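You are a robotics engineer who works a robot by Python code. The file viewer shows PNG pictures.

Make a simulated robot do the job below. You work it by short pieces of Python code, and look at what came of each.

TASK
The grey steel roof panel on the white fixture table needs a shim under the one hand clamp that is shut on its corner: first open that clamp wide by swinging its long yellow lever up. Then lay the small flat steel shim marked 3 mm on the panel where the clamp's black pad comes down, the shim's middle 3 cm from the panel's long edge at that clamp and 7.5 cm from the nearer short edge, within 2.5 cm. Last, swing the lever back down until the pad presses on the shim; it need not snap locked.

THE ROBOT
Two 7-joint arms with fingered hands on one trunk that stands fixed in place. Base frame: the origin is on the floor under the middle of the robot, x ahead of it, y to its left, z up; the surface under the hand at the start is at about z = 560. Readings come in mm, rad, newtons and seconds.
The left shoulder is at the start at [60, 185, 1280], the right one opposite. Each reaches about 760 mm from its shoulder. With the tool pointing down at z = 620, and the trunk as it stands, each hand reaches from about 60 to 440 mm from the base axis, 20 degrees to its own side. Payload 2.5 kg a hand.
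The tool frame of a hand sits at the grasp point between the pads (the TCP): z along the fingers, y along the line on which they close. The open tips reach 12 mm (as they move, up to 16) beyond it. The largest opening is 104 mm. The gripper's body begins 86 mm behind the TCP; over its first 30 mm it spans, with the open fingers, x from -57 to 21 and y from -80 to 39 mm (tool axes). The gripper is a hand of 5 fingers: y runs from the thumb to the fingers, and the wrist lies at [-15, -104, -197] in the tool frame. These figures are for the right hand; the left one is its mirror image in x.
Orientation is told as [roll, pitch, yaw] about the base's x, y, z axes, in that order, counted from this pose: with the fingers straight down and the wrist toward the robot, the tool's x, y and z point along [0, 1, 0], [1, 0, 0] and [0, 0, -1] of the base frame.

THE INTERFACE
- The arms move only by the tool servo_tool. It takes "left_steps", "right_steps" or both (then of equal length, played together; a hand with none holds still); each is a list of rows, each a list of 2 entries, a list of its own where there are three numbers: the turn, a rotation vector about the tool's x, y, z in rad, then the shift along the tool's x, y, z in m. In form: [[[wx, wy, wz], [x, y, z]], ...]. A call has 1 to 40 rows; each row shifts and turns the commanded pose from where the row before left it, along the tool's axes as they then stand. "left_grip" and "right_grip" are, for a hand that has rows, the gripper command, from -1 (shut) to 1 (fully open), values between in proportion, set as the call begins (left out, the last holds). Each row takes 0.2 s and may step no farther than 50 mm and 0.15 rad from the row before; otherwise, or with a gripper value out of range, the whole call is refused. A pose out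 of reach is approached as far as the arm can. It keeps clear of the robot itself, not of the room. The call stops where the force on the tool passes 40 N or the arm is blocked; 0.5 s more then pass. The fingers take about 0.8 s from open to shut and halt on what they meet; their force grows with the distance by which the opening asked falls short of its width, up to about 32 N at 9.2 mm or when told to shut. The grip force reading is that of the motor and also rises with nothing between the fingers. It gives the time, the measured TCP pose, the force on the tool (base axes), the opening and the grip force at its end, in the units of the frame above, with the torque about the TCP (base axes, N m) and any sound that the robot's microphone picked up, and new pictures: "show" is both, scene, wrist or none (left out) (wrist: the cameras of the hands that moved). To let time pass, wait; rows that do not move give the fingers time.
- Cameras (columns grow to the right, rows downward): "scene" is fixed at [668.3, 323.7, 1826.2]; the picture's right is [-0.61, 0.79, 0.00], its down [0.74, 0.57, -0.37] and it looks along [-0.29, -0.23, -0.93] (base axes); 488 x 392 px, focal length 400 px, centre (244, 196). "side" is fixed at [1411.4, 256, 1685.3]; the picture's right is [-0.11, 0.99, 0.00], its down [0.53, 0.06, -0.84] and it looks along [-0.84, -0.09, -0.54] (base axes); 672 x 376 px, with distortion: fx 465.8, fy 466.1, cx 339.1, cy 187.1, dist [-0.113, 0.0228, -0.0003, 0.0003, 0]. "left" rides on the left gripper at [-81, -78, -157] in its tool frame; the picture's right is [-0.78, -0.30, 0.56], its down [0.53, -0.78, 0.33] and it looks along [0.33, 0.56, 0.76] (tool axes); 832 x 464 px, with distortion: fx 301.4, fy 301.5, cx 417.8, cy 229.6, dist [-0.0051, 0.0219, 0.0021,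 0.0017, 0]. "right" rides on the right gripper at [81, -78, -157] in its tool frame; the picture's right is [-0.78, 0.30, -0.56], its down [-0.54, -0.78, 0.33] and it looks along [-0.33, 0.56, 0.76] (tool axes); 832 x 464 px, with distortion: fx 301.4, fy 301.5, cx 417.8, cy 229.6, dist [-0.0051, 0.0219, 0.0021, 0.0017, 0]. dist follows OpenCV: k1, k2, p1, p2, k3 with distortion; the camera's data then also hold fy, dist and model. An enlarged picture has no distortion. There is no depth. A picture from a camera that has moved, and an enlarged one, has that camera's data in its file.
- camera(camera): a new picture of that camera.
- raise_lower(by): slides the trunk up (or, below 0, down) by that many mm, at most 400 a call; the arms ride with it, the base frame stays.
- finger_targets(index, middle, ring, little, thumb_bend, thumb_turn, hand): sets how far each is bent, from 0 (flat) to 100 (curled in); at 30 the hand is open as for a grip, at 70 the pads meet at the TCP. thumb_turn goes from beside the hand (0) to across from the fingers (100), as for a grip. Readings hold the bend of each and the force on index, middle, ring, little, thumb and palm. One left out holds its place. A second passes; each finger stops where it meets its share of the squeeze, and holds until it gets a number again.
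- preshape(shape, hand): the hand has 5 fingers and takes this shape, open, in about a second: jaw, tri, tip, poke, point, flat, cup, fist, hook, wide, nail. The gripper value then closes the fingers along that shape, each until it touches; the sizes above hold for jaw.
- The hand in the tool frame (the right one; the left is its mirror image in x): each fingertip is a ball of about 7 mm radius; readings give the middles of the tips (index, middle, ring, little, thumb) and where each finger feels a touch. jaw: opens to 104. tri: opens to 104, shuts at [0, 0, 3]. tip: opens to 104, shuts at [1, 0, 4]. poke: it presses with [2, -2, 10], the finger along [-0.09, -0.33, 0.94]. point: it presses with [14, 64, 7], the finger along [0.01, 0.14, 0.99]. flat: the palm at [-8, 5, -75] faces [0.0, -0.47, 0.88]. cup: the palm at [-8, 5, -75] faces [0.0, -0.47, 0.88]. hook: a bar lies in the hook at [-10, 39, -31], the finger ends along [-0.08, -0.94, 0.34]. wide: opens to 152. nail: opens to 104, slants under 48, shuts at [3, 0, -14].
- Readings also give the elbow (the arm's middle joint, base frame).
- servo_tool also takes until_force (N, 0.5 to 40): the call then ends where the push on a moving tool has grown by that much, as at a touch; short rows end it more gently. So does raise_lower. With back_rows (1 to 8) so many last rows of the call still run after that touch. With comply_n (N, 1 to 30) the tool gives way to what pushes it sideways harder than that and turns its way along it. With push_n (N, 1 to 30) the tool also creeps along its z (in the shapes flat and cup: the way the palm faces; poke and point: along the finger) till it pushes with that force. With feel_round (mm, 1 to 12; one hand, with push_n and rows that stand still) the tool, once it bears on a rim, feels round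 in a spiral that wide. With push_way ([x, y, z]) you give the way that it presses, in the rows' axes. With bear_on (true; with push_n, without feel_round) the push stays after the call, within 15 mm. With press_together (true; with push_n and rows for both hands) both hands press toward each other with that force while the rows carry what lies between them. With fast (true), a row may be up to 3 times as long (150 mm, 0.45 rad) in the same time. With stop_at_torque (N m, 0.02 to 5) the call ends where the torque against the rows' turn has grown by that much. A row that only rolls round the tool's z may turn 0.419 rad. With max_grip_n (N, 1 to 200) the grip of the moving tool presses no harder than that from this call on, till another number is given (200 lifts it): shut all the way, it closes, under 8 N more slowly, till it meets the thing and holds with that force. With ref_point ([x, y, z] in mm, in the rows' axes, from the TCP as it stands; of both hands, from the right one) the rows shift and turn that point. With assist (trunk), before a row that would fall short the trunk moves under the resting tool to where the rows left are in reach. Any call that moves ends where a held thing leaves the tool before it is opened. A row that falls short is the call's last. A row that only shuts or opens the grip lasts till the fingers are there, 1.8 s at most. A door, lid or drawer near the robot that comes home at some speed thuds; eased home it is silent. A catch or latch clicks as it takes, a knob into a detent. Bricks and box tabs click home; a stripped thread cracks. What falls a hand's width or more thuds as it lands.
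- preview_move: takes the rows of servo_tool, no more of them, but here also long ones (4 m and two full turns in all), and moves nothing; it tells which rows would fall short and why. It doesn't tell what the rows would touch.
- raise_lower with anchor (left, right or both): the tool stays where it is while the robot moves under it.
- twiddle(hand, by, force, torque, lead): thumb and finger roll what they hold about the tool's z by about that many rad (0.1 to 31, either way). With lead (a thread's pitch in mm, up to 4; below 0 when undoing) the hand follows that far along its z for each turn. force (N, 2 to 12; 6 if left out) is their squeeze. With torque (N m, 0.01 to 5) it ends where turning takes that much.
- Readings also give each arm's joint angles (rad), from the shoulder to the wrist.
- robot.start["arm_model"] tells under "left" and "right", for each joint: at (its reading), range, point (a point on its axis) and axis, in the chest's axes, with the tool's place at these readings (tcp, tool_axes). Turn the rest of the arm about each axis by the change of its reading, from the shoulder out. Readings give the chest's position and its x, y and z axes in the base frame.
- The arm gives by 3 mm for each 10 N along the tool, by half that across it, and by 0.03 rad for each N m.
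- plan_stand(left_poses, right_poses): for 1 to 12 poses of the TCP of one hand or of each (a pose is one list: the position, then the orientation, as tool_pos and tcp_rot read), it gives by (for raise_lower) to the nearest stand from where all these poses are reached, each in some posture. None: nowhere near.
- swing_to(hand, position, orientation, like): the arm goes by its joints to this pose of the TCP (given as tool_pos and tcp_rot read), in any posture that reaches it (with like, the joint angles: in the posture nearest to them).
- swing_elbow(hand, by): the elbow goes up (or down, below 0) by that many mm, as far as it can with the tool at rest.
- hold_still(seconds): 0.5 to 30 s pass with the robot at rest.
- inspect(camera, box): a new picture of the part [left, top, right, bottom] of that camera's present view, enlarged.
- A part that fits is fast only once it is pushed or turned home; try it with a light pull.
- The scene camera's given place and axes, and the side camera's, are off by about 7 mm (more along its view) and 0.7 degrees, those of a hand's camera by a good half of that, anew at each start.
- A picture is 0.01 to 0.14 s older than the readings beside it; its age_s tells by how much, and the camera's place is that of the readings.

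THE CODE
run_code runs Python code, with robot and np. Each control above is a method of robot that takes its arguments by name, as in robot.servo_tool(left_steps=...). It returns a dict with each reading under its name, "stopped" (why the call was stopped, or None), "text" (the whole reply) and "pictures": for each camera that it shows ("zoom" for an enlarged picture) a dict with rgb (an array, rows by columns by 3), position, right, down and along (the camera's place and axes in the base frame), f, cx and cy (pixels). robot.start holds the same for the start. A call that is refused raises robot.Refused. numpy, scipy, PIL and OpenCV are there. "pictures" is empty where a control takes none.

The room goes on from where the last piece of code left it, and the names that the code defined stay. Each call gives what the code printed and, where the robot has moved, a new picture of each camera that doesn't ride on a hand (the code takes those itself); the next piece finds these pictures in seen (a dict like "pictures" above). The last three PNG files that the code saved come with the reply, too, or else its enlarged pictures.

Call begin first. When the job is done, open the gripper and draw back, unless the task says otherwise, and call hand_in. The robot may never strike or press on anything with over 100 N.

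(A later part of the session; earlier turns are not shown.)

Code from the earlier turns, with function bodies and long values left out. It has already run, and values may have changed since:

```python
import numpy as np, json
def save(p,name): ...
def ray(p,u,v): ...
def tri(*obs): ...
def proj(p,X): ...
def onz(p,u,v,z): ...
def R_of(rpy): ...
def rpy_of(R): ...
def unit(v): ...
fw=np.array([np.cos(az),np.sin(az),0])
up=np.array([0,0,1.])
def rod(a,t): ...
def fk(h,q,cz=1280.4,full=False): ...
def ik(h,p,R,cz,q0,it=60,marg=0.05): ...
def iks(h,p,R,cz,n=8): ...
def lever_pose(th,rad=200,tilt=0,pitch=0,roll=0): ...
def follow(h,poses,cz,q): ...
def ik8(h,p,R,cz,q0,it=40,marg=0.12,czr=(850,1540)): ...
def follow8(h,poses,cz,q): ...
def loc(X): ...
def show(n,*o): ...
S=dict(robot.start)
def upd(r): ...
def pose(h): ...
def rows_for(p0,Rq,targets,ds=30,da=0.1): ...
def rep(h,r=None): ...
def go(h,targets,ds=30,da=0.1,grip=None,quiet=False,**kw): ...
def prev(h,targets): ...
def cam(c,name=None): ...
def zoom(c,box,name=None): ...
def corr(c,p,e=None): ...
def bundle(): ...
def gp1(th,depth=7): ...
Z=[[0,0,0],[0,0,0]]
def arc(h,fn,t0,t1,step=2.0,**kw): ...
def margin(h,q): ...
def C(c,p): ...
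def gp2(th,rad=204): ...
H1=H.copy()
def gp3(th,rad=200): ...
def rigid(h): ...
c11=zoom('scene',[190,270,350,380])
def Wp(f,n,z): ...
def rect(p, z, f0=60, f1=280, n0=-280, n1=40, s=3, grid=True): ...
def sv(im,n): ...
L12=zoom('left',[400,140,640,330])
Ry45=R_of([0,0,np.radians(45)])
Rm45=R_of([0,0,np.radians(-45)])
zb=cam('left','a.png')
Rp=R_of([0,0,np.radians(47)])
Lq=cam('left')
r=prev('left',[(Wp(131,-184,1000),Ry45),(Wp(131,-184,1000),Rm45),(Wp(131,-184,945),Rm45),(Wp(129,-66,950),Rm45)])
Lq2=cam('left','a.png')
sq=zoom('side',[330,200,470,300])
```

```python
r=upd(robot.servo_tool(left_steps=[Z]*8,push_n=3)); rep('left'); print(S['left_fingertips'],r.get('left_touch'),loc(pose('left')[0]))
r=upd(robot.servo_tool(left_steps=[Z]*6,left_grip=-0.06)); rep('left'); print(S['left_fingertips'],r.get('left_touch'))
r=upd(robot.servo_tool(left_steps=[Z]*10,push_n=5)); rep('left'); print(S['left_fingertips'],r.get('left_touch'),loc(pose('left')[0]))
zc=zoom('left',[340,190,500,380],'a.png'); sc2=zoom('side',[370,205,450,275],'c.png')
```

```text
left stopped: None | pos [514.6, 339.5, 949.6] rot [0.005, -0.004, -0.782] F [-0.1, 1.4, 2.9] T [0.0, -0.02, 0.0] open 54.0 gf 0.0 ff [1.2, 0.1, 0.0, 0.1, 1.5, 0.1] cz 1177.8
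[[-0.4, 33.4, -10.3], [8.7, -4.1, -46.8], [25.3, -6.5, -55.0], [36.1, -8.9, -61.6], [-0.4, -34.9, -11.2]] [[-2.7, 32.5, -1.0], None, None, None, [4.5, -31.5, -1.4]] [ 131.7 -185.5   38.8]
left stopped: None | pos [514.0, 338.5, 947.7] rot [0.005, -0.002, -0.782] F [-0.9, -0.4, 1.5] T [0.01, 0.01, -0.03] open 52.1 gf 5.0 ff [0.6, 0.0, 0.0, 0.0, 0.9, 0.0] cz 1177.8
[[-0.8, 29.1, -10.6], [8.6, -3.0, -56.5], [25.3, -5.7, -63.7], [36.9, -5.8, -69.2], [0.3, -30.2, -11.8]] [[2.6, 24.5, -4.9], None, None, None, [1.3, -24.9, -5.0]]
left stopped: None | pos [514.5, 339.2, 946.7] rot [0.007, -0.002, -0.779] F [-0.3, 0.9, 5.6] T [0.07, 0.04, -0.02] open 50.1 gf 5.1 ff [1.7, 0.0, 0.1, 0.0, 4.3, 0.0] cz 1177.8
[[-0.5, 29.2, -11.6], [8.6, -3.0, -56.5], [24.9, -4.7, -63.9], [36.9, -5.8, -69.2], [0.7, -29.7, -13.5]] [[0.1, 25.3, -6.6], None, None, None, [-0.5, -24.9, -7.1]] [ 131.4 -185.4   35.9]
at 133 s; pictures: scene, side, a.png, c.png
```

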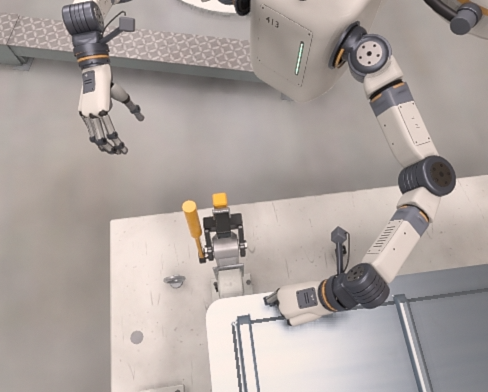

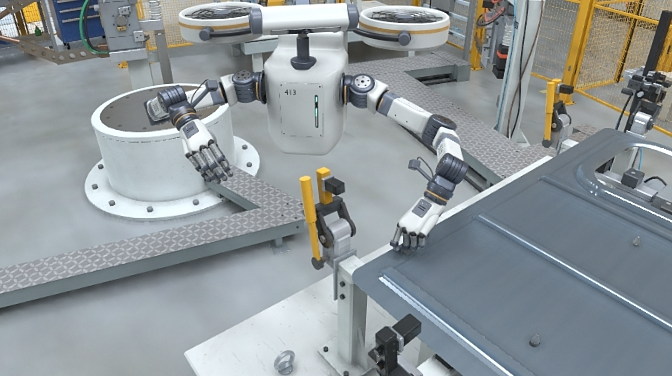

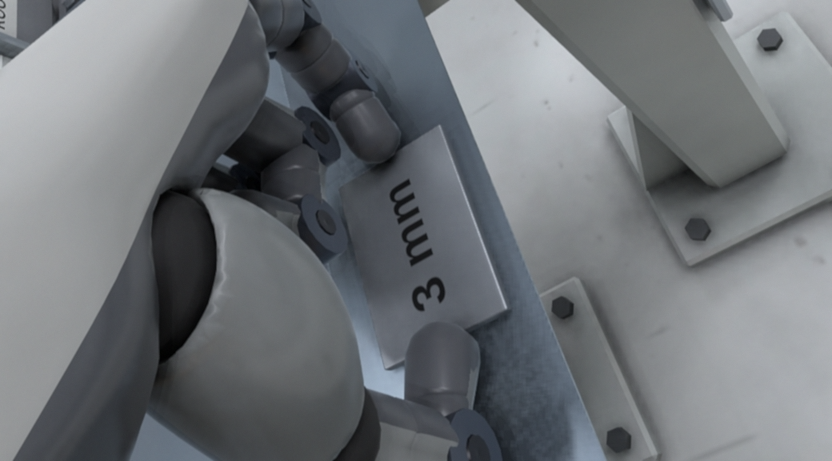

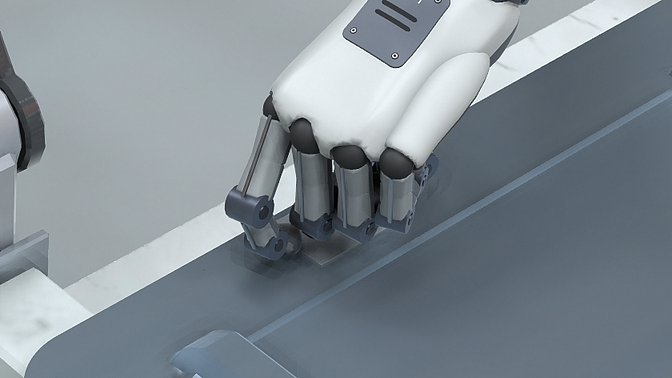

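```python
r=upd(robot.servo_tool(left_steps=[Z]*10,left_grip=-1,max_grip_n=5,push_n=4)); rep('left'); print(S['left_fingertips'],r.get('left_touch'))
zoom('left',[340,190,500,380],'a.png')
r=upd(robot.servo_tool(left_steps=[[[0,0,0],[0,0,-0.003]]]*4)); rep('left'); print(S['left_fingertips'],r.get('left_touch'))
r=upd(robot.hold_still(seconds=1.0)); rep('left'); print(S['left_fingertips'],r.get('left_touch'),loc(pose('left')[0]))
zoom('left',[340,190,500,380],'b.png'); zoom('side',[370,205,450,275],'c.png')
```

```text
left stopped: None | pos [514.4, 339.2, 946.5] rot [0.007, -0.002, -0.779] F [-0.5, 1.4, 5.2] T [0.02, 0.03, -0.02] open 50.3 gf 4.8 ff [2.3, 0.0, 0.1, 0.0, 4.3, 0.0] cz 1177.2
[[-1.3, 29.4, -12.3], [8.6, -3.0, -56.5], [24.9, -4.7, -63.9], [36.9, -5.8, -69.2], [0.7, -29.7, -13.5]] [[1.5, 25.0, -6.8], None, None, None, [0.1, -24.8, -7.7]]
left stopped: stopped in row 4 (left hand): the held thing left the tool; the commanded pose is now the measured one | pos [514.0, 339.5, 955.5] rot [0.006, -0.002, -0.78] F [0.1, -0.2, 0.1] T [0.02, -0.01, 0.02] open 30.2 gf 0.0 ff [0.1, 0.0, 0.0, 0.1, 0.0, 0.1] cz 1177.2
[[-3.8, 20.0, -14.1], [9.8, -4.7, -46.9], [24.4, -7.0, -55.0], [36.4, -8.5, -61.6], [-1.9, -23.9, -14.8]] None
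left stopped: None | pos [514.0, 339.3, 955.3] rot [0.006, -0.002, -0.78] F [0.7, -0.1, -1.3] T [-0.02, 0.0, -0.01] open 0.2 gf 0.6 ff [0.0, 0.0, 0.1, 0.0, 0.1, 0.0] cz 1177.2
[[-4.5, 4.3, -13.3], [9.8, -4.7, -46.9], [24.4, -7.0, -55.0], [35.6, -8.0, -60.9], [-3.8, -8.8, -14.0]] None [ 131.1 -185.8   44.5]
at 138 s; pictures: scene, side, a.png, b.png, c.png
```

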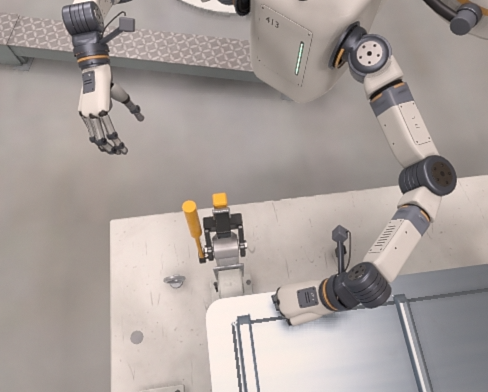

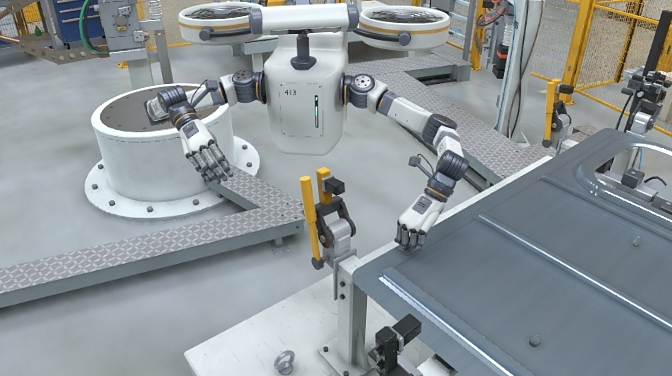

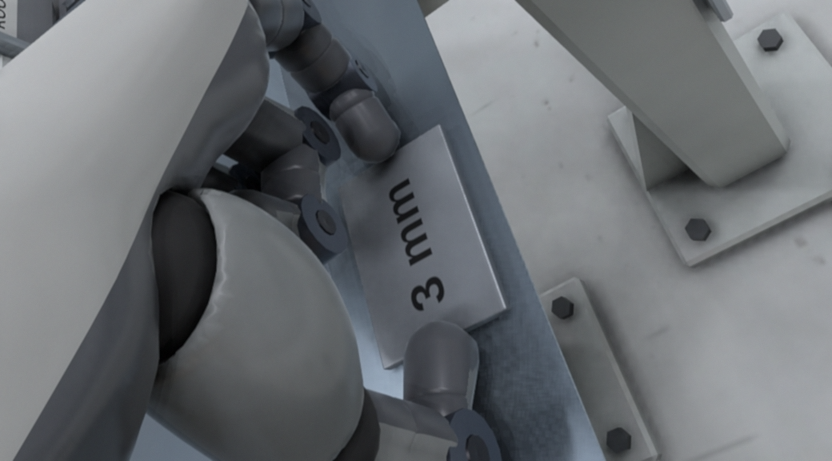

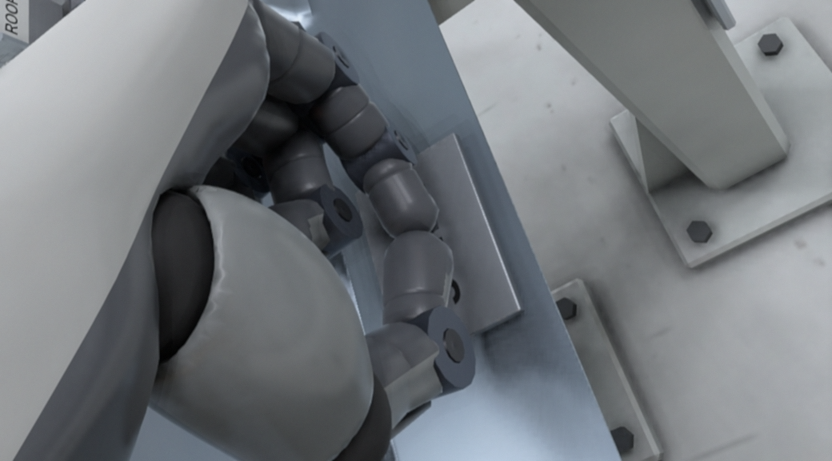

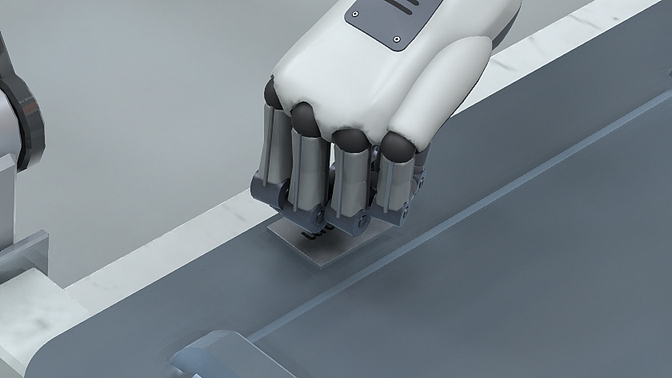

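```python
def onplane(p,u,v,P0,n):
    o,d=ray(p,u,v); return o+d*((P0-o)@n)/(d@n)
sC=C('side',sc2); tcp=np.array([514.5,339.2,946.7])
for nm,u,v,x in [('index DIP',281,247,7),('mid PIP',328,222,18),('ring PIP',370,226,35),('little PIP',409,220,50)]:
    X=onplane(sC,u,v,tcp+fw*(x+3),fw); print(nm,loc(X)[:2],X[2].round(1))
# rib top height: top-edge corner of ramp in scene (nearly vertical) and left views
for z in (958,961,964):
    pass
sv(np.vstack([np.hstack([rect(C('scene',c11),z,130,200,-110,-30,4),rect(C('left',L12),z,130,200,-110,-30,4),rect(C('left',zb),z,130,200,-110,-30,4)]) for z in (952,964)]),'a.png')
```

```text
index DIP [ 141.4 -138.9] 966.7
mid PIP [ 152.4 -155.7] 979.4
ring PIP [ 169.4 -163.7] 984.0
little PIP [ 184.4 -170.9] 993.5
at 138 s; pictures: a.png
```

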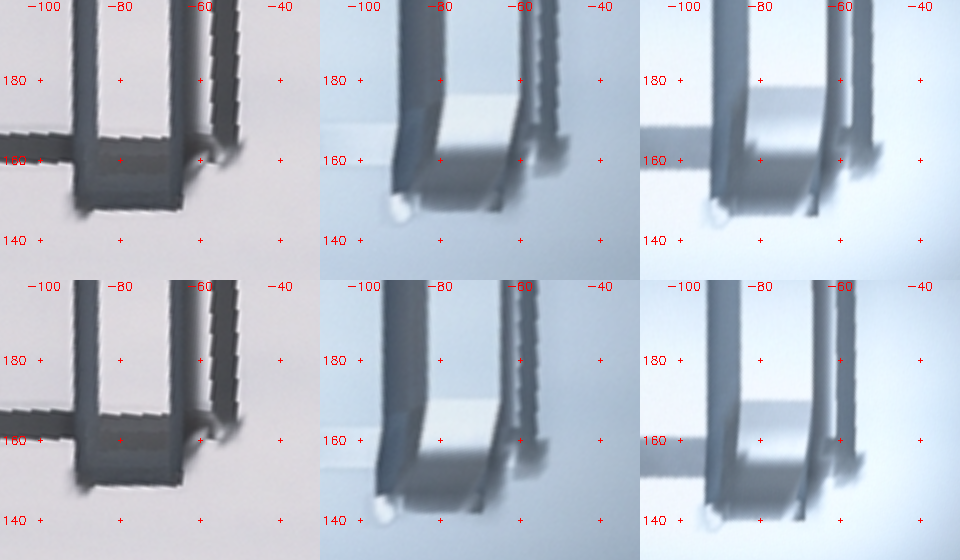

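```python
r=upd(robot.servo_tool(left_steps=[Z]*5,left_grip=-0.53)); rep('left')
r=upd(robot.servo_tool(left_steps=[Z]*12,push_n=4)); rep('left'); print(S['left_fingertips'],r.get('left_touch'),loc(pose('left')[0]))
za=zoom('left',[340,190,500,380],'a.png')
def drag(f,n,ds=3,push=4):
    p,R=pose('left'); rows=rows_for(p,R,[(Wp(f,n,p[2]),R)],ds)
    r=upd(robot.servo_tool(left_steps=rows+[Z],push_n=push)); rep('left'); print(r.get('left_touch'),loc(pose('left')[0]))
    return r
drag(131,-165.5)
zb2=zoom('left',[340,190,500,380],'b.png'); zoom('side',[360,205,440,275],'c.png')
```

```text
left stopped: None | pos [514.0, 339.4, 955.2] rot [0.006, -0.002, -0.78] F [-0.3, 0.6, 0.2] T [-0.03, 0.05, 0.0] open 23.4 gf 0.1 ff [0.0, 0.1, 0.0, 0.0, 0.0, 0.1] cz 1177.2
left stopped: None | pos [512.6, 338.6, 946.5] rot [0.006, -0.007, -0.782] F [-0.1, 0.6, 5.0] T [-0.04, -0.02, 0.02] open 24.2 gf 0.1 ff [4.4, 0.0, 0.1, 0.0, 0.0, 0.1] cz 1177.2
[[-1.5, 19.3, -13.5], [9.8, -4.7, -46.9], [24.4, -7.0, -55.0], [35.6, -8.0, -60.9], [-1.3, -19.6, -14.7]] [[-5.4, 15.3, -7.3], None, None, None, None] [ 129.6 -186.3   35.7]
left stopped: None | pos [530.4, 325.3, 946.4] rot [0.006, -0.001, -0.781] F [0.0, 0.2, 3.5] T [0.06, 0.06, 0.0] open 25.0 gf 0.2 ff [0.0, 0.0, 0.0, 0.1, 4.3, 0.0] cz 1177.2
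[None, None, None, None, [-1.0, -20.7, -8.4]] [ 132.8 -164.3   35.6]
at 145 s; pictures: scene, side, a.png, b.png, c.png
```

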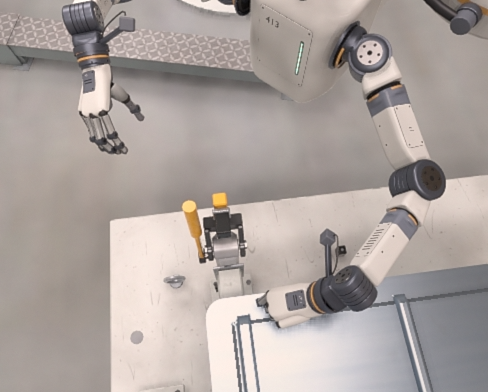

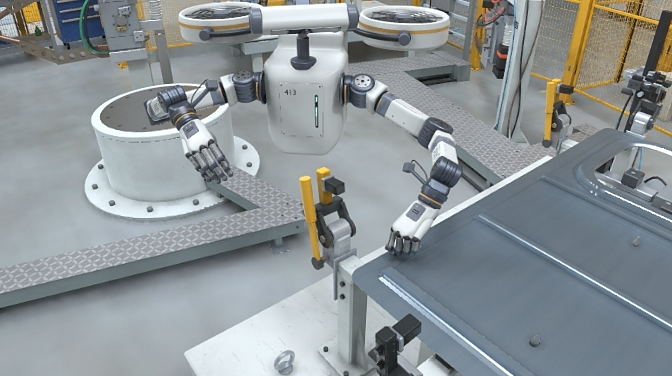

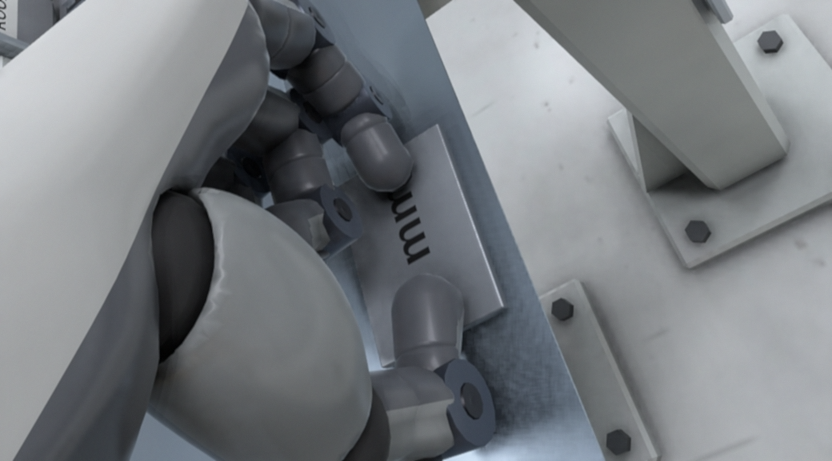

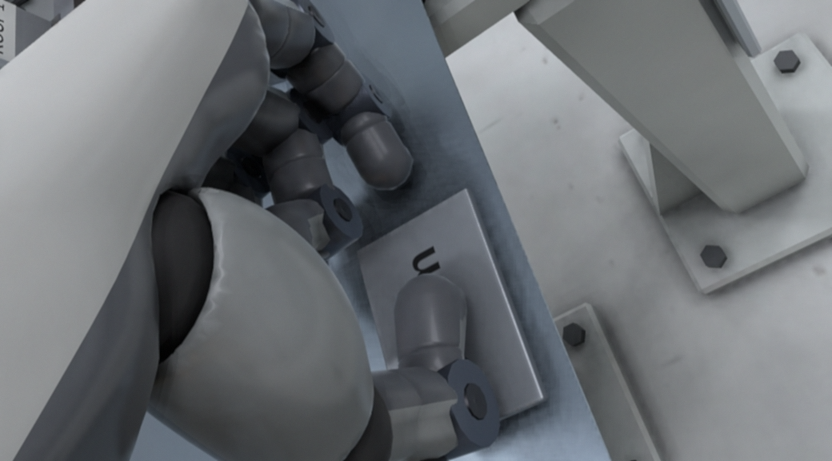

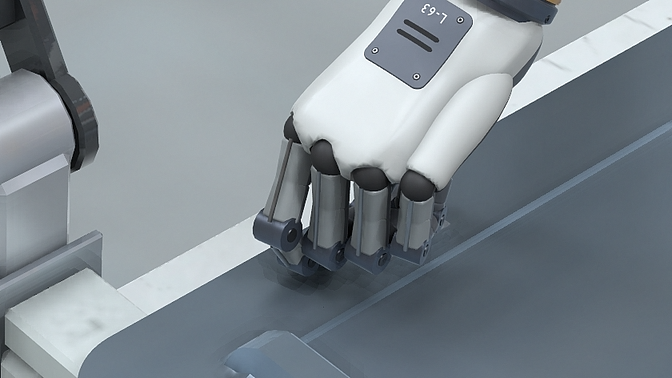

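```python
p,R=pose('left')
go('left',[(p+up*12,R)],ds=5)
go('left',[(Wp(131,-185.5,960),Rm45)],ds=8,grip=0.04); print(loc(pose('left')[0]))
def shimview(name,z=954.3,box=[340,170,540,400],f0=95,f1=175,nc=None):
    zq=zoom('left',box); nc=loc(pose('left')[0])[1] if nc is None else nc
    n0=int(nc/10)*10-60
    sv(rect(C('left',zq),z,f0,f1,n0,n0+120,7),name); return zq
shimview('a.png')
```

```text
left stopped: None | pos [530.2, 326.1, 956.6] rot [0.006, -0.001, -0.781] F [0.3, 0.4, -0.3] T [0.01, -0.02, 0.04] open 24.0 gf 0.1 ff [0.1, 0.1, 0.0, 0.0, 0.1, 0.1] cz 1177.2
left stopped: None | pos [513.0, 337.6, 960.4] rot [-0.003, -0.002, -0.789] F [-0.5, -0.3, 0.0] T [-0.01, -0.01, -0.01] open 53.7 gf 0.1 ff [0.0, 0.0, 0.0, 0.1, 0.0, 0.0] cz 1177.2
[ 129.2 -185.3   49.6]
at 147 s; pictures: scene, side, a.png
```

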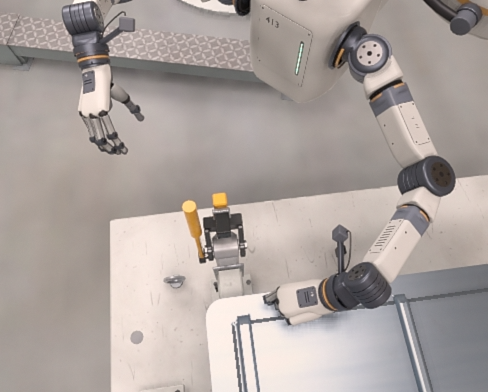

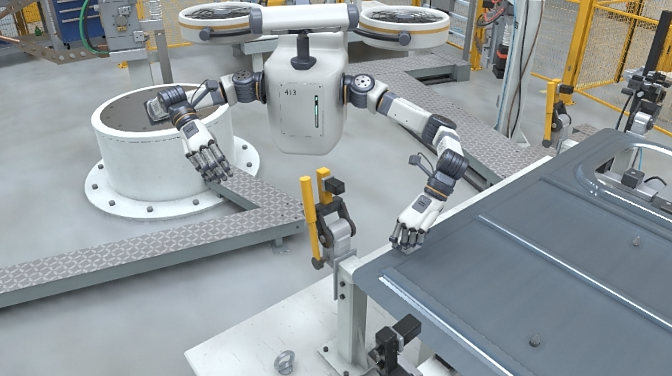

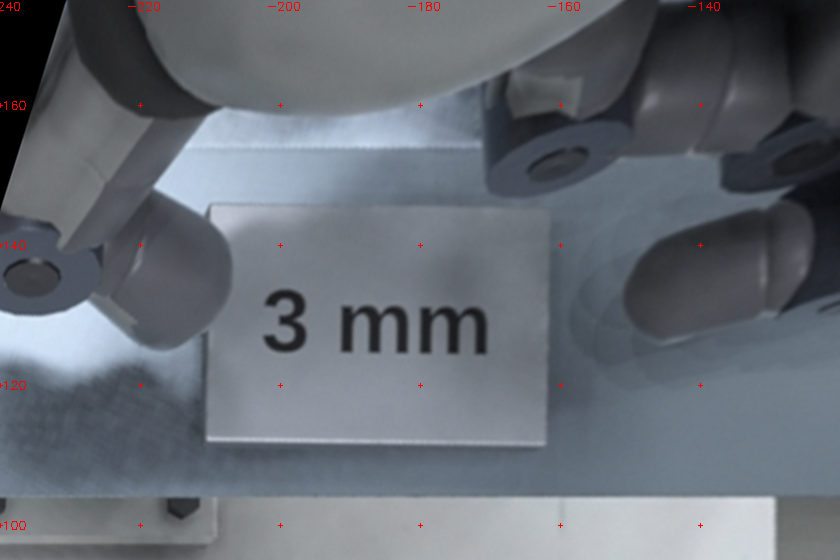

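```python
q=C('left',zc); a=[loc(onz(q,u,v,954.3))[:2] for u,v in [(441,125),(507,307),(386,367)]]; print(a,(a[0]+a[2])/2)
off=np.array([0,-185.2-((a[0]+a[2])/2)[1]]); N=-186.2+off[1]; print('true nn',N)
r=upd(robot.servo_tool(left_steps=[Z]*4,left_grip=0.15)); r=upd(robot.servo_tool(left_steps=[Z]*5,left_grip=-0.03)); print(S['left_opening'],S['left_fingertips'])
ft=np.array(S['left_fingertips']); ym=(ft[0,1]+ft[4,1])/2+0.5
go('left',[(Wp(130.5,N-ym,953),Rm45)],ds=3); print(loc(pose('left')[0]))
go('left',[(Wp(130.5,N-ym,950),Rm45)],ds=3,until_force=2); print(loc(pose('left')[0]))
r=upd(robot.servo_tool(left_steps=[Z]*10,push_n=4)); rep('left'); print(S['left_fingertips'],r.get('left_touch'),loc(pose('left')[0]))
zd=zoom('left',[340,190,500,380],'a.png')
```

```text
[array([ 110.5, -162.6]), array([ 111.4, -210.4]), array([ 145. , -209.7])] [ 127.75 -186.15]
true nn -185.25
50.8 [[0.1, 32.7, -12.2], [9.8, -4.7, -46.9], [24.4, -7.0, -55.0], [37.5, -8.0, -62.5], [-0.4, -32.8, -13.1]]
left stopped: None | pos [513.0, 338.0, 952.3] rot [-0.002, 0.001, -0.779] F [0.5, 0.5, -0.3] T [-0.02, -0.01, 0.02] open 50.8 gf 0.1 ff [0.0, 0.0, 0.1, 0.0, 0.0, 0.0] cz 1177.2
[ 129.5 -185.6   41.5]
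left stopped: None | pos [514.4, 339.3, 948.3] rot [0.004, -0.002, -0.788] F [0.7, 0.0, -0.3] T [0.04, 0.02, -0.02] open 50.8 gf 0.0 ff [0.0, 0.0, 0.1, 0.0, 0.0, 0.0] cz 1177.2
[ 131.4 -185.5   37.5]
left stopped: None | pos [514.3, 339.0, 947.1] rot [0.007, -0.006, -0.787] F [0.6, 0.7, 6.0] T [0.0, 0.0, 0.01] open 50.5 gf 0.1 ff [2.8, 0.0, 0.0, 0.0, 2.7, 0.1] cz 1177.2
[[-1.5, 31.6, -11.8], [9.8, -4.7, -46.9], [24.4, -7.0, -55.0], [37.5, -8.0, -62.5], [0.3, -33.6, -12.7]] [[-4.2, 30.5, -3.6], None, None, None, [1.9, -29.3, -3.3]] [ 131.1 -185.4   36.3]
at 154 s; pictures: scene, side, a.png
```

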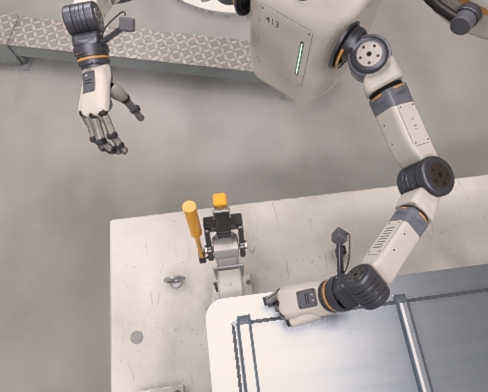

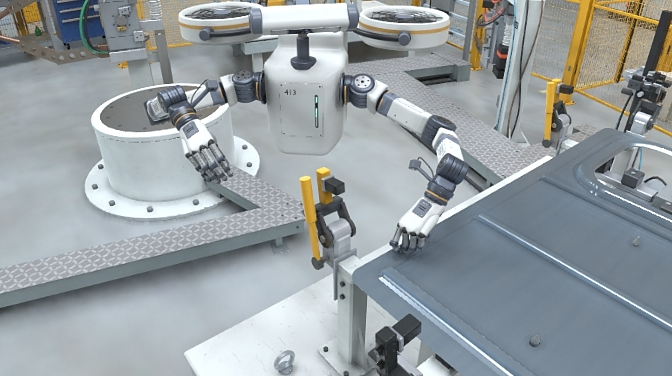

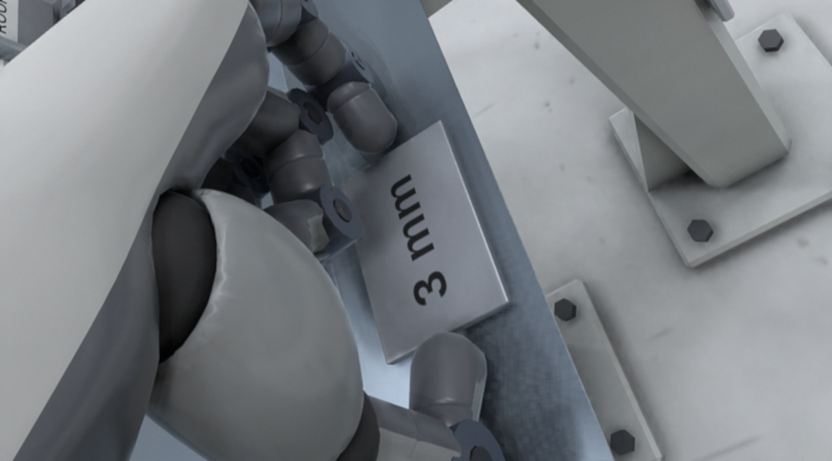

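```python
r=upd(robot.servo_tool(left_steps=[[[0,0,0],[0,0,-0.002]]]*3)); 
r=upd(robot.servo_tool(left_steps=[Z]*5,left_grip=-0.11)); rep('left'); print(S['left_fingertips'],r.get('left_touch'),loc(pose('left')[0]))
r=upd(robot.servo_tool(left_steps=[Z]*12,push_n=4)); rep('left'); print(S['left_fingertips'],r.get('left_touch'),loc(pose('left')[0]))
zd=zoom('left',[340,190,500,380],'a.png')
```

```text
left stopped: None | pos [515.0, 340.3, 950.2] rot [0.007, -0.001, -0.788] F [0.4, -0.7, 0.0] T [0.02, 0.01, -0.01] open 44.5 gf 0.1 ff [0.0, 0.1, 0.0, 0.1, 0.0, 0.1] cz 1177.2
[[-0.3, 29.8, -14.7], [9.8, -4.7, -46.9], [24.4, -7.0, -55.0], [36.5, -7.6, -61.7], [-0.7, -30.8, -13.7]] None [ 132.5 -185.8   39.4]
left stopped: None | pos [515.4, 338.4, 944.5] rot [0.009, -0.003, -0.787] F [-0.3, 0.7, 3.5] T [0.0, 0.02, 0.03] open 46.3 gf 0.0 ff [1.9, 0.1, 0.0, 0.1, 1.4, 0.0] cz 1177.2
[[-0.4, 30.7, -13.7], [9.8, -4.7, -46.9], [24.4, -7.0, -55.0], [36.5, -7.6, -61.7], [-1.1, -30.7, -14.7]] [[-4.7, 26.5, -7.7], None, None, None, [2.1, -24.8, -6.6]] [ 131.5 -184.2   33.7]
at 159 s; pictures: scene, side, a.png
```

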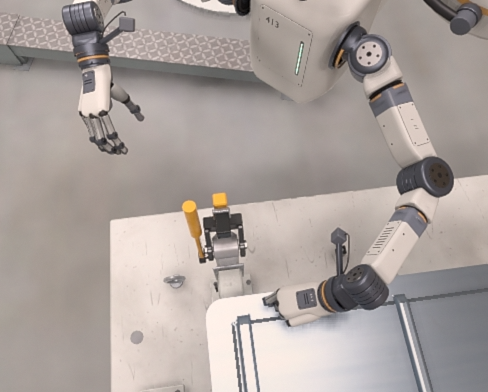

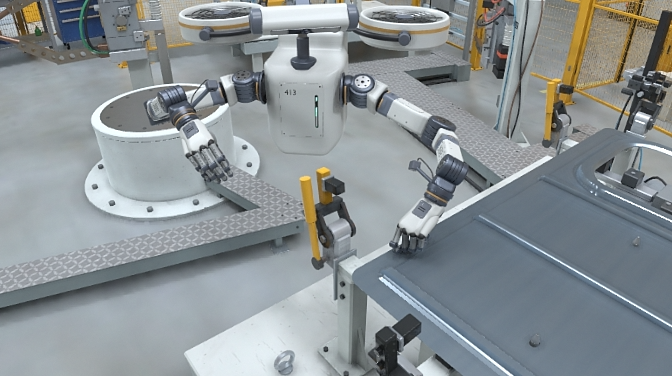

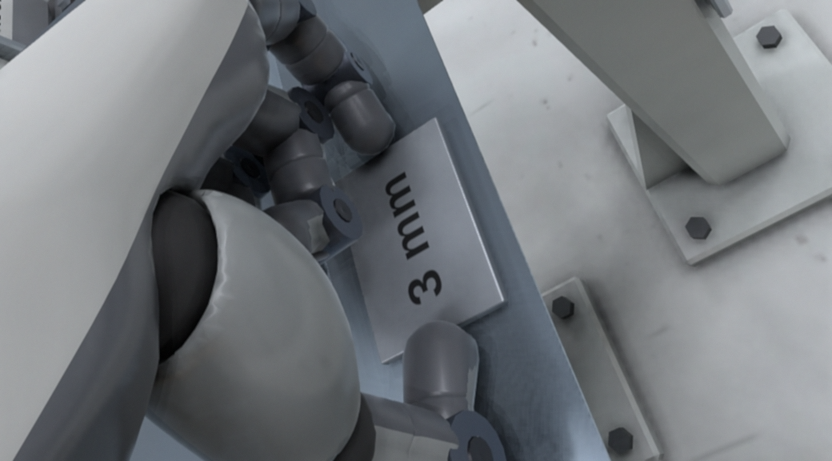

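```python
r=upd(robot.servo_tool(left_steps=[Z]*10,left_grip=-1,max_grip_n=5,push_n=3)); rep('left'); print(S['left_fingertips'],r.get('left_touch'))
zoom('left',[340,190,500,380],'a.png')
r=upd(robot.servo_tool(left_steps=[[[0,0,0],[0,0,-0.002]]]*4)); rep('left'); print(S['left_fingertips'],r.get('left_touch'),loc(pose('left')[0]))
zoom('left',[340,190,500,380],'b.png'); zoom('side',[370,205,450,275],'c.png')
```

```text
left stopped: None | pos [515.3, 338.3, 944.7] rot [0.006, -0.005, -0.79] F [-0.2, 1.0, 4.6] T [-0.02, -0.01, -0.02] open 44.1 gf 4.9 ff [6.1, 0.1, 0.1, 0.0, 5.6, 0.0] cz 1177.2
[[-1.5, 29.8, -14.1], [9.5, -2.6, -57.4], [25.4, -5.9, -63.4], [35.7, -6.6, -69.0], [-0.6, -29.5, -15.3]] [[0.8, 26.6, -7.5], None, None, None, [0.6, -24.0, -8.5]]
left stopped: None | pos [514.6, 340.4, 951.4] rot [0.006, -0.003, -0.79] F [-0.5, -0.2, -0.1] T [0.02, -0.03, -0.01] open 43.4 gf 5.0 ff [3.7, 0.0, 0.0, 0.0, 3.7, 0.0] cz 1177.2
[[-1.4, 28.9, -13.7], [9.5, -2.6, -57.4], [25.4, -5.9, -63.4], [35.7, -6.6, -69.0], [-1.3, -28.1, -14.4]] [[4.4, 26.2, -8.2], None, None, None, [1.6, -23.9, -6.7]] [ 132.3 -186.2   40.6]
at 163 s; pictures: scene, side, a.png, b.png, c.png
```

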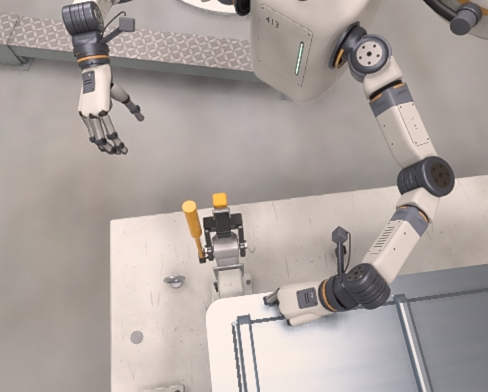

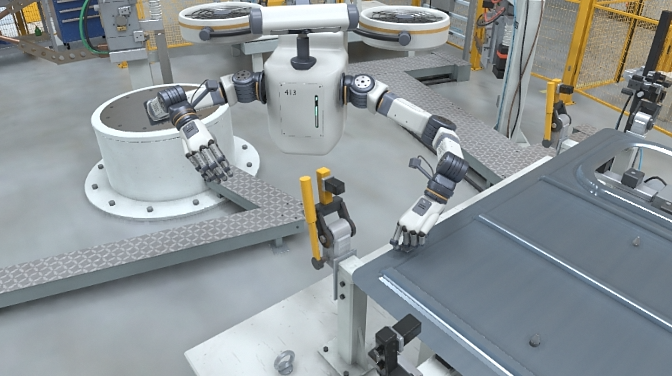

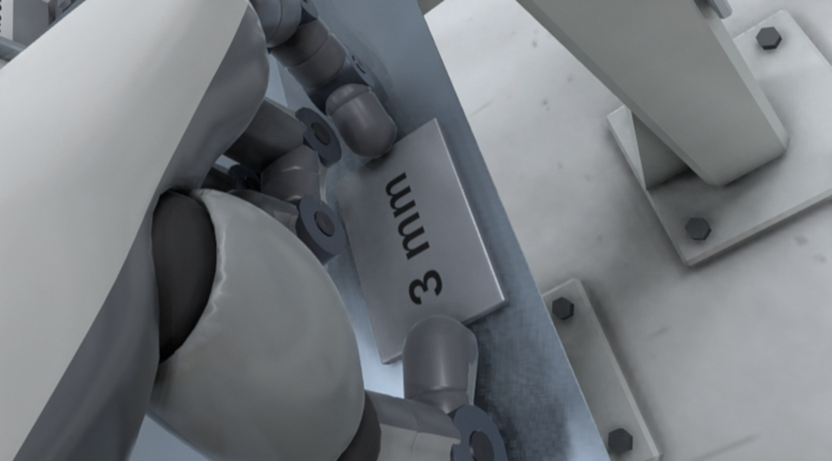

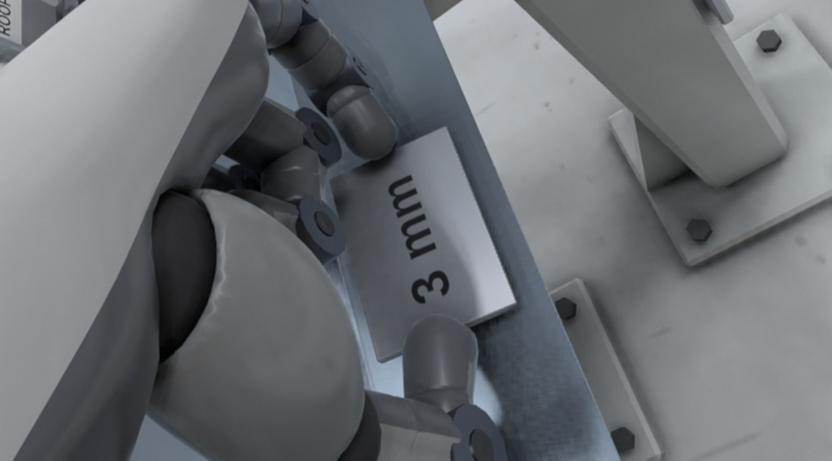

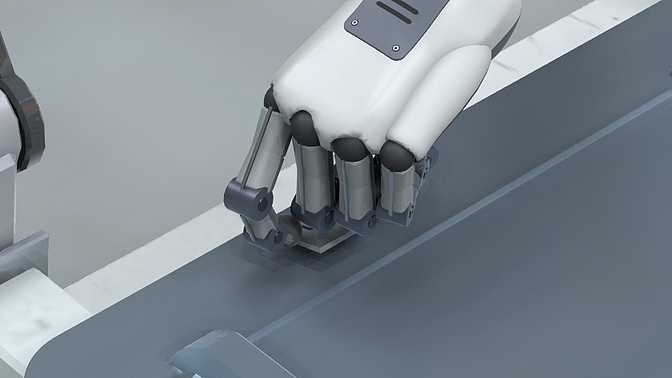

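```python
go('left',[(Wp(130,-125,951.5),Rm45)],ds=3,until_force=3); print(loc(pose('left')[0]))
if not S['stopped']:
    go('left',[(Wp(129.5,-68,951.5),Rm45)],ds=3,until_force=3); print(loc(pose('left')[0]))
ze=zoom('left',[330,150,540,390],'a.png'); zoom('side',[340,215,430,290],'c.png')
sv(rect(C('left',ze),951.3,95,185,-130,20,6),'b.png')
```

```text
left stopped: None | pos [556.7, 295.1, 951.3] rot [-0.001, -0.001, -0.788] F [-0.1, 0.3, -0.3] T [-0.02, -0.01, -0.01] open 42.9 gf 4.6 ff [4.5, 0.0, 0.1, 0.0, 4.6, 0.0] cz 1177.2
[ 130.  -124.4   40.5]
left stopped: None | pos [595.4, 255.7, 951.4] rot [-0.003, 0.001, -0.78] F [0.9, -0.4, -1.1] T [0.0, 0.01, 0.02] open 42.9 gf 4.6 ff [4.7, 0.1, 0.0, 0.0, 4.7, 0.0] cz 1176.7
[129.5 -69.2  40.6]
at 172 s; pictures: scene, side, a.png, c.png, b.png
```

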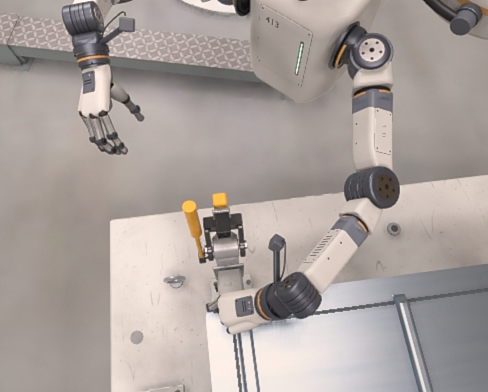

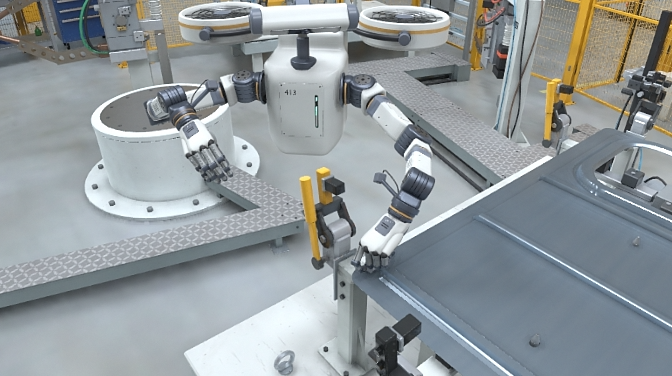

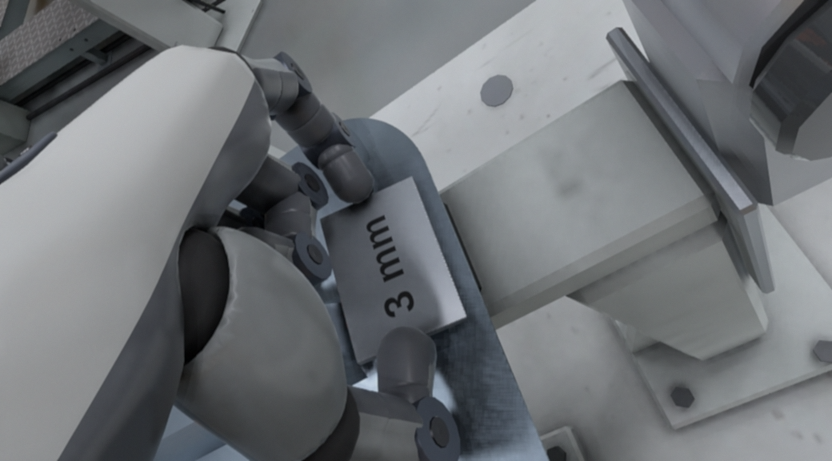

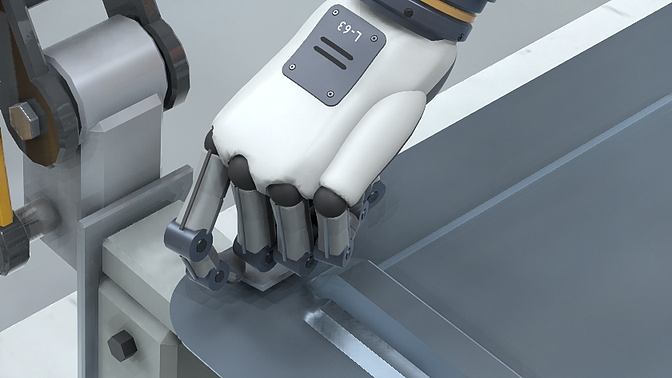

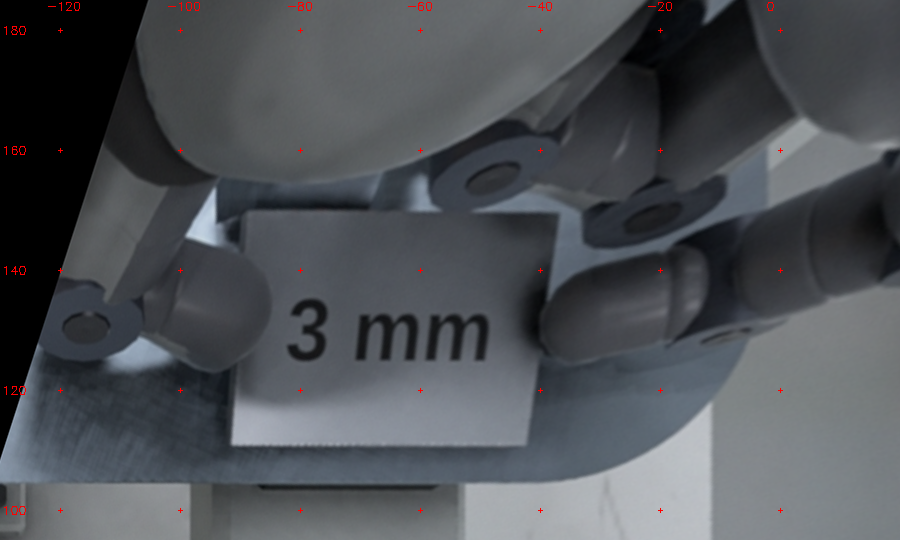

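```python
go('left',[(Wp(129.5,-70,944),Rm45)],ds=1,until_force=1.5); print(loc(pose('left')[0]))
zoom('left',[330,150,540,390],'a.png')
r=upd(robot.servo_tool(left_steps=[Z,Z,[[0,0,0],[0,0,-0.001]],[[0,0,0],[0,0,-0.001]],Z,Z],left_grip=-0.04)); rep('left')
r=upd(robot.servo_tool(left_steps=[[[0,0,0],[0,0,-0.004]]]*2+[[[0,0,0],[0,0,-0.01]]]*3)); rep('left')
ze=zoom('left',[330,150,540,390]); se=zoom('side',[340,215,430,290],'c.png')
sv(rect(C('left',ze),951.3,95,185,-130,20,6),'b.png')
```

```text
left stopped: stopped in row 8 (left hand): the force on the tool changed by as much as was asked; the commanded pose now lies on the row's line, as far along as the tool got | pos [596.4, 255.2, 945.9] rot [-0.003, 0.001, -0.78] F [0.4, -1.3, -0.2] T [0.0, -0.04, 0.05] open 43.0 gf 5.0 ff [6.0, 0.0, 0.0, 0.0, 4.7, 0.1] cz 1176.7
[129.9 -68.1  35.1]
left stopped: None | pos [596.5, 255.9, 948.2] rot [-0.003, 0.001, -0.78] F [-0.4, -1.0, 0.0] T [-0.02, -0.02, 0.01] open 50.0 gf 0.1 ff [0.0, 0.0, 0.0, 0.0, 0.0, 0.0] cz 1176.7
left stopped: None | pos [596.3, 254.7, 986.1] rot [-0.003, 0.001, -0.787] F [0.0, 0.0, -0.4] T [-0.03, -0.03, 0.04] open 50.0 gf 0.0 ff [0.0, 0.0, 0.0, 0.0, 0.1, 0.0] cz 1176.7
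at 177 s; pictures: scene, side, a.png, c.png, b.png
```

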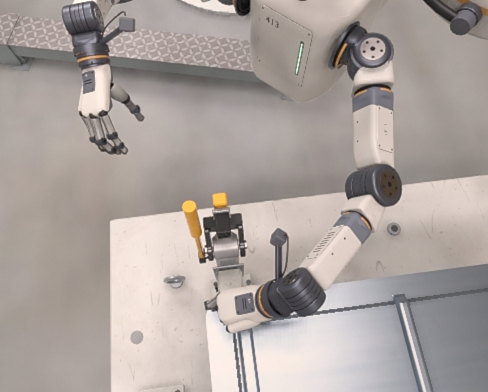

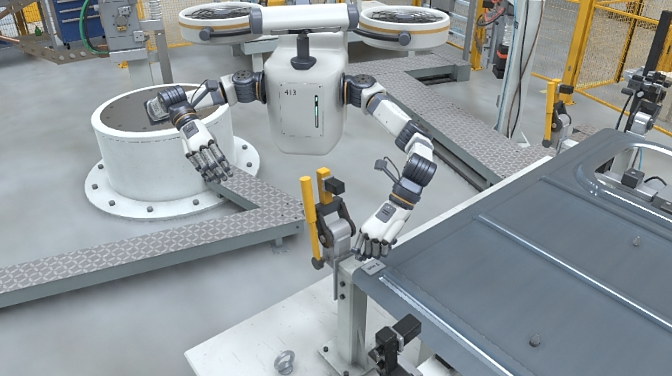

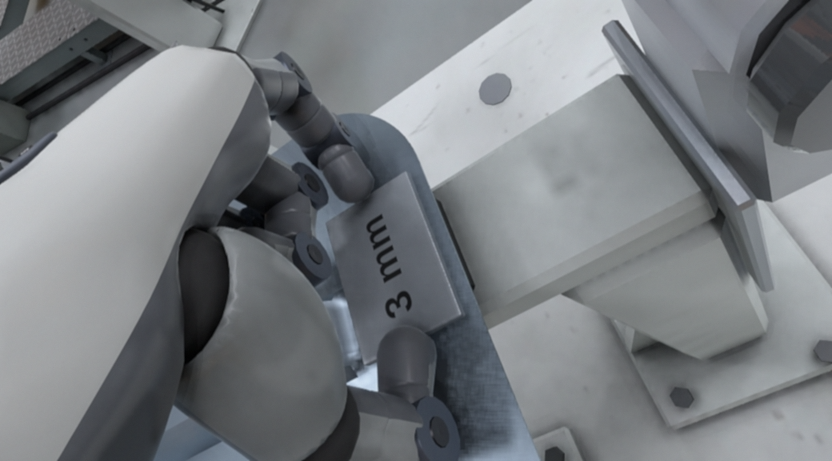

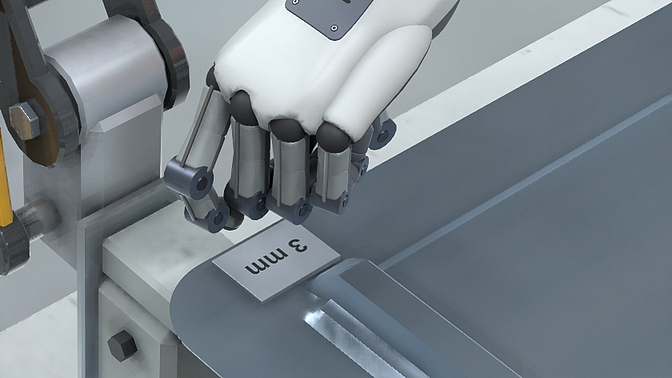

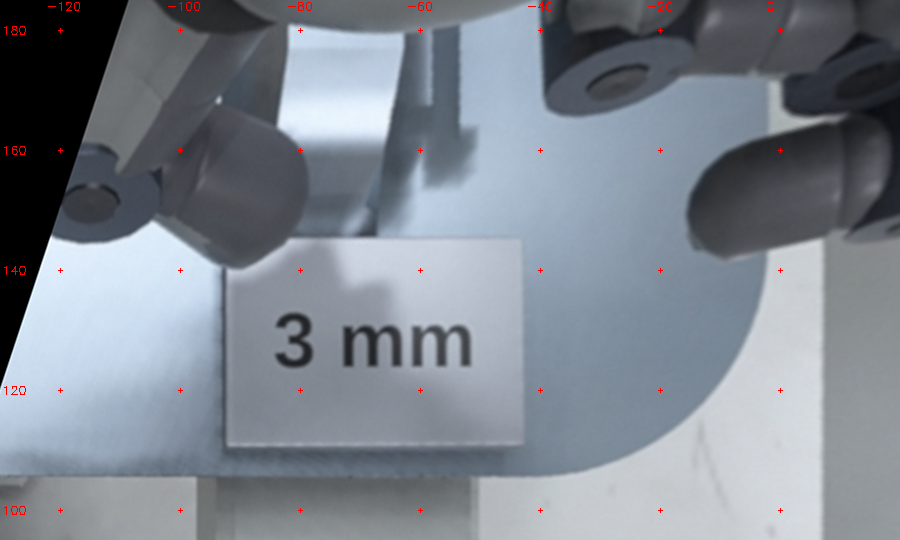

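```python
go('left',[(Wp(135,-150,1020),Rm45),(np.array([430,360,1120.]),R_of([0,0,0]))])
r=upd(robot.raise_lower(by=100)); rep('right'); print(S['right_joint angles'])
r=upd(robot.preshape(shape='jaw',hand='left'))
cs=zoom('scene',[195,280,275,345],'a.png'); sv(rect(C('scene',cs),951.3,95,185,-130,20,6),'b.png')
H=H1+up*(-1.0)
ths=[80,70,60,50,40]
for roll in (0,10,20):
 for tilt in (10,20,30):
  for pitch in (-10,0):
    poses=[lever_pose(t,204,tilt,pitch,roll) for t in ths]
    q,e=ik('right',*poses[0],1278,S['right_joint angles']);Q=follow('right',poses,1278,q) if e<3e-3 else []
    print(roll,tilt,pitch,[(round(float(margin('right',q)),2),round(float(q[5]),2)) for q in Q])
```

```text
left stopped: None | pos [428.7, 361.0, 1119.6] rot [0.001, -0.009, 0.003] F [-0.9, 0.2, 0.8] T [0.0, 0.02, 0.01] open 50.0 gf 0.1 ff [0.0, 0.1, 0.1, 0.0, 0.0, 0.1] cz 1176.7
right stopped: None | pos [468.9, -118.5, 1217.7] rot [0.494, -0.205, 0.396] F [-0.5, 1.4, -0.8] T [-0.01, -0.02, 0.02] open 78.4 gf 0.1 ff [0.0, 0.0, 0.0, 0.0, 0.1, 0.0] cz 1275.9
[1.272, 1.07, -0.869, 1.873, -1.464, 1.068, -2.67]
0 10 -10 [(0.27, 0.8), (0.37, 0.61), (0.37, 0.37), (0.15, 0.09), (0.05, -0.24)]
0 10 0 [(0.15, 0.98), (0.26, 0.79), (0.32, 0.56), (0.36, 0.29), (0.2, -0.02)]
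0 20 -10 [(0.11, 0.76), (0.1, 0.54), (0.05, 0.16), (0.07, -0.29), (0.09, -0.64)]
0 20 0 []
0 30 -10 []
0 30 0 []
10 10 -10 [(0.56, 0.87), (0.3, 0.71), (0.05, 0.53), (0.07, 0.26), (0.05, -0.14)]
10 10 0 [(0.46, 0.99), (0.6, 0.83), (0.32, 0.63), (0.05, 0.4), (0.07, 0.09)]
10 20 -10 [(0.52, 0.75), (0.55, 0.55), (0.32, 0.31), (0.12, 0.02), (0.05, -0.32)]
10 20 0 [(0.34, 0.91), (0.41, 0.71), (0.42, 0.46), (0.39, 0.16), (0.34, -0.21)]
10 30 -10 [(0.37, 0.66), (0.33, 0.43), (0.1, 0.06), (0.27, -0.44), (0.31, -0.77)]
10 30 0 [(0.18, 0.87), (0.14, 0.67)]
20 10 -10 [(0.37, 1.0), (0.09, 0.87)]
20 10 0 [(0.65, 1.06), (0.42, 0.92), (0.11, 0.75), (0.06, 0.58), (0.05, 0.2)]
20 20 -10 [(0.48, 0.85), (0.21, 0.68), (0.05, 0.49), (0.12, 0.18), (0.07, -0.22)]
20 20 0 [(0.67, 0.93), (0.59, 0.74), (0.32, 0.53), (0.05, 0.27), (0.05, -0.06)]
20 30 -10 [(0.63, 0.69), (0.41, 0.49), (0.17, 0.24), (0.05, -0.06), (0.05, -0.43)]
20 30 0 [(0.56, 0.81), (0.59, 0.6), (0.56, 0.33), (0.49, -0.04), (0.47, -0.44)]
at 183 s; pictures: scene, side, a.png, b.png
```

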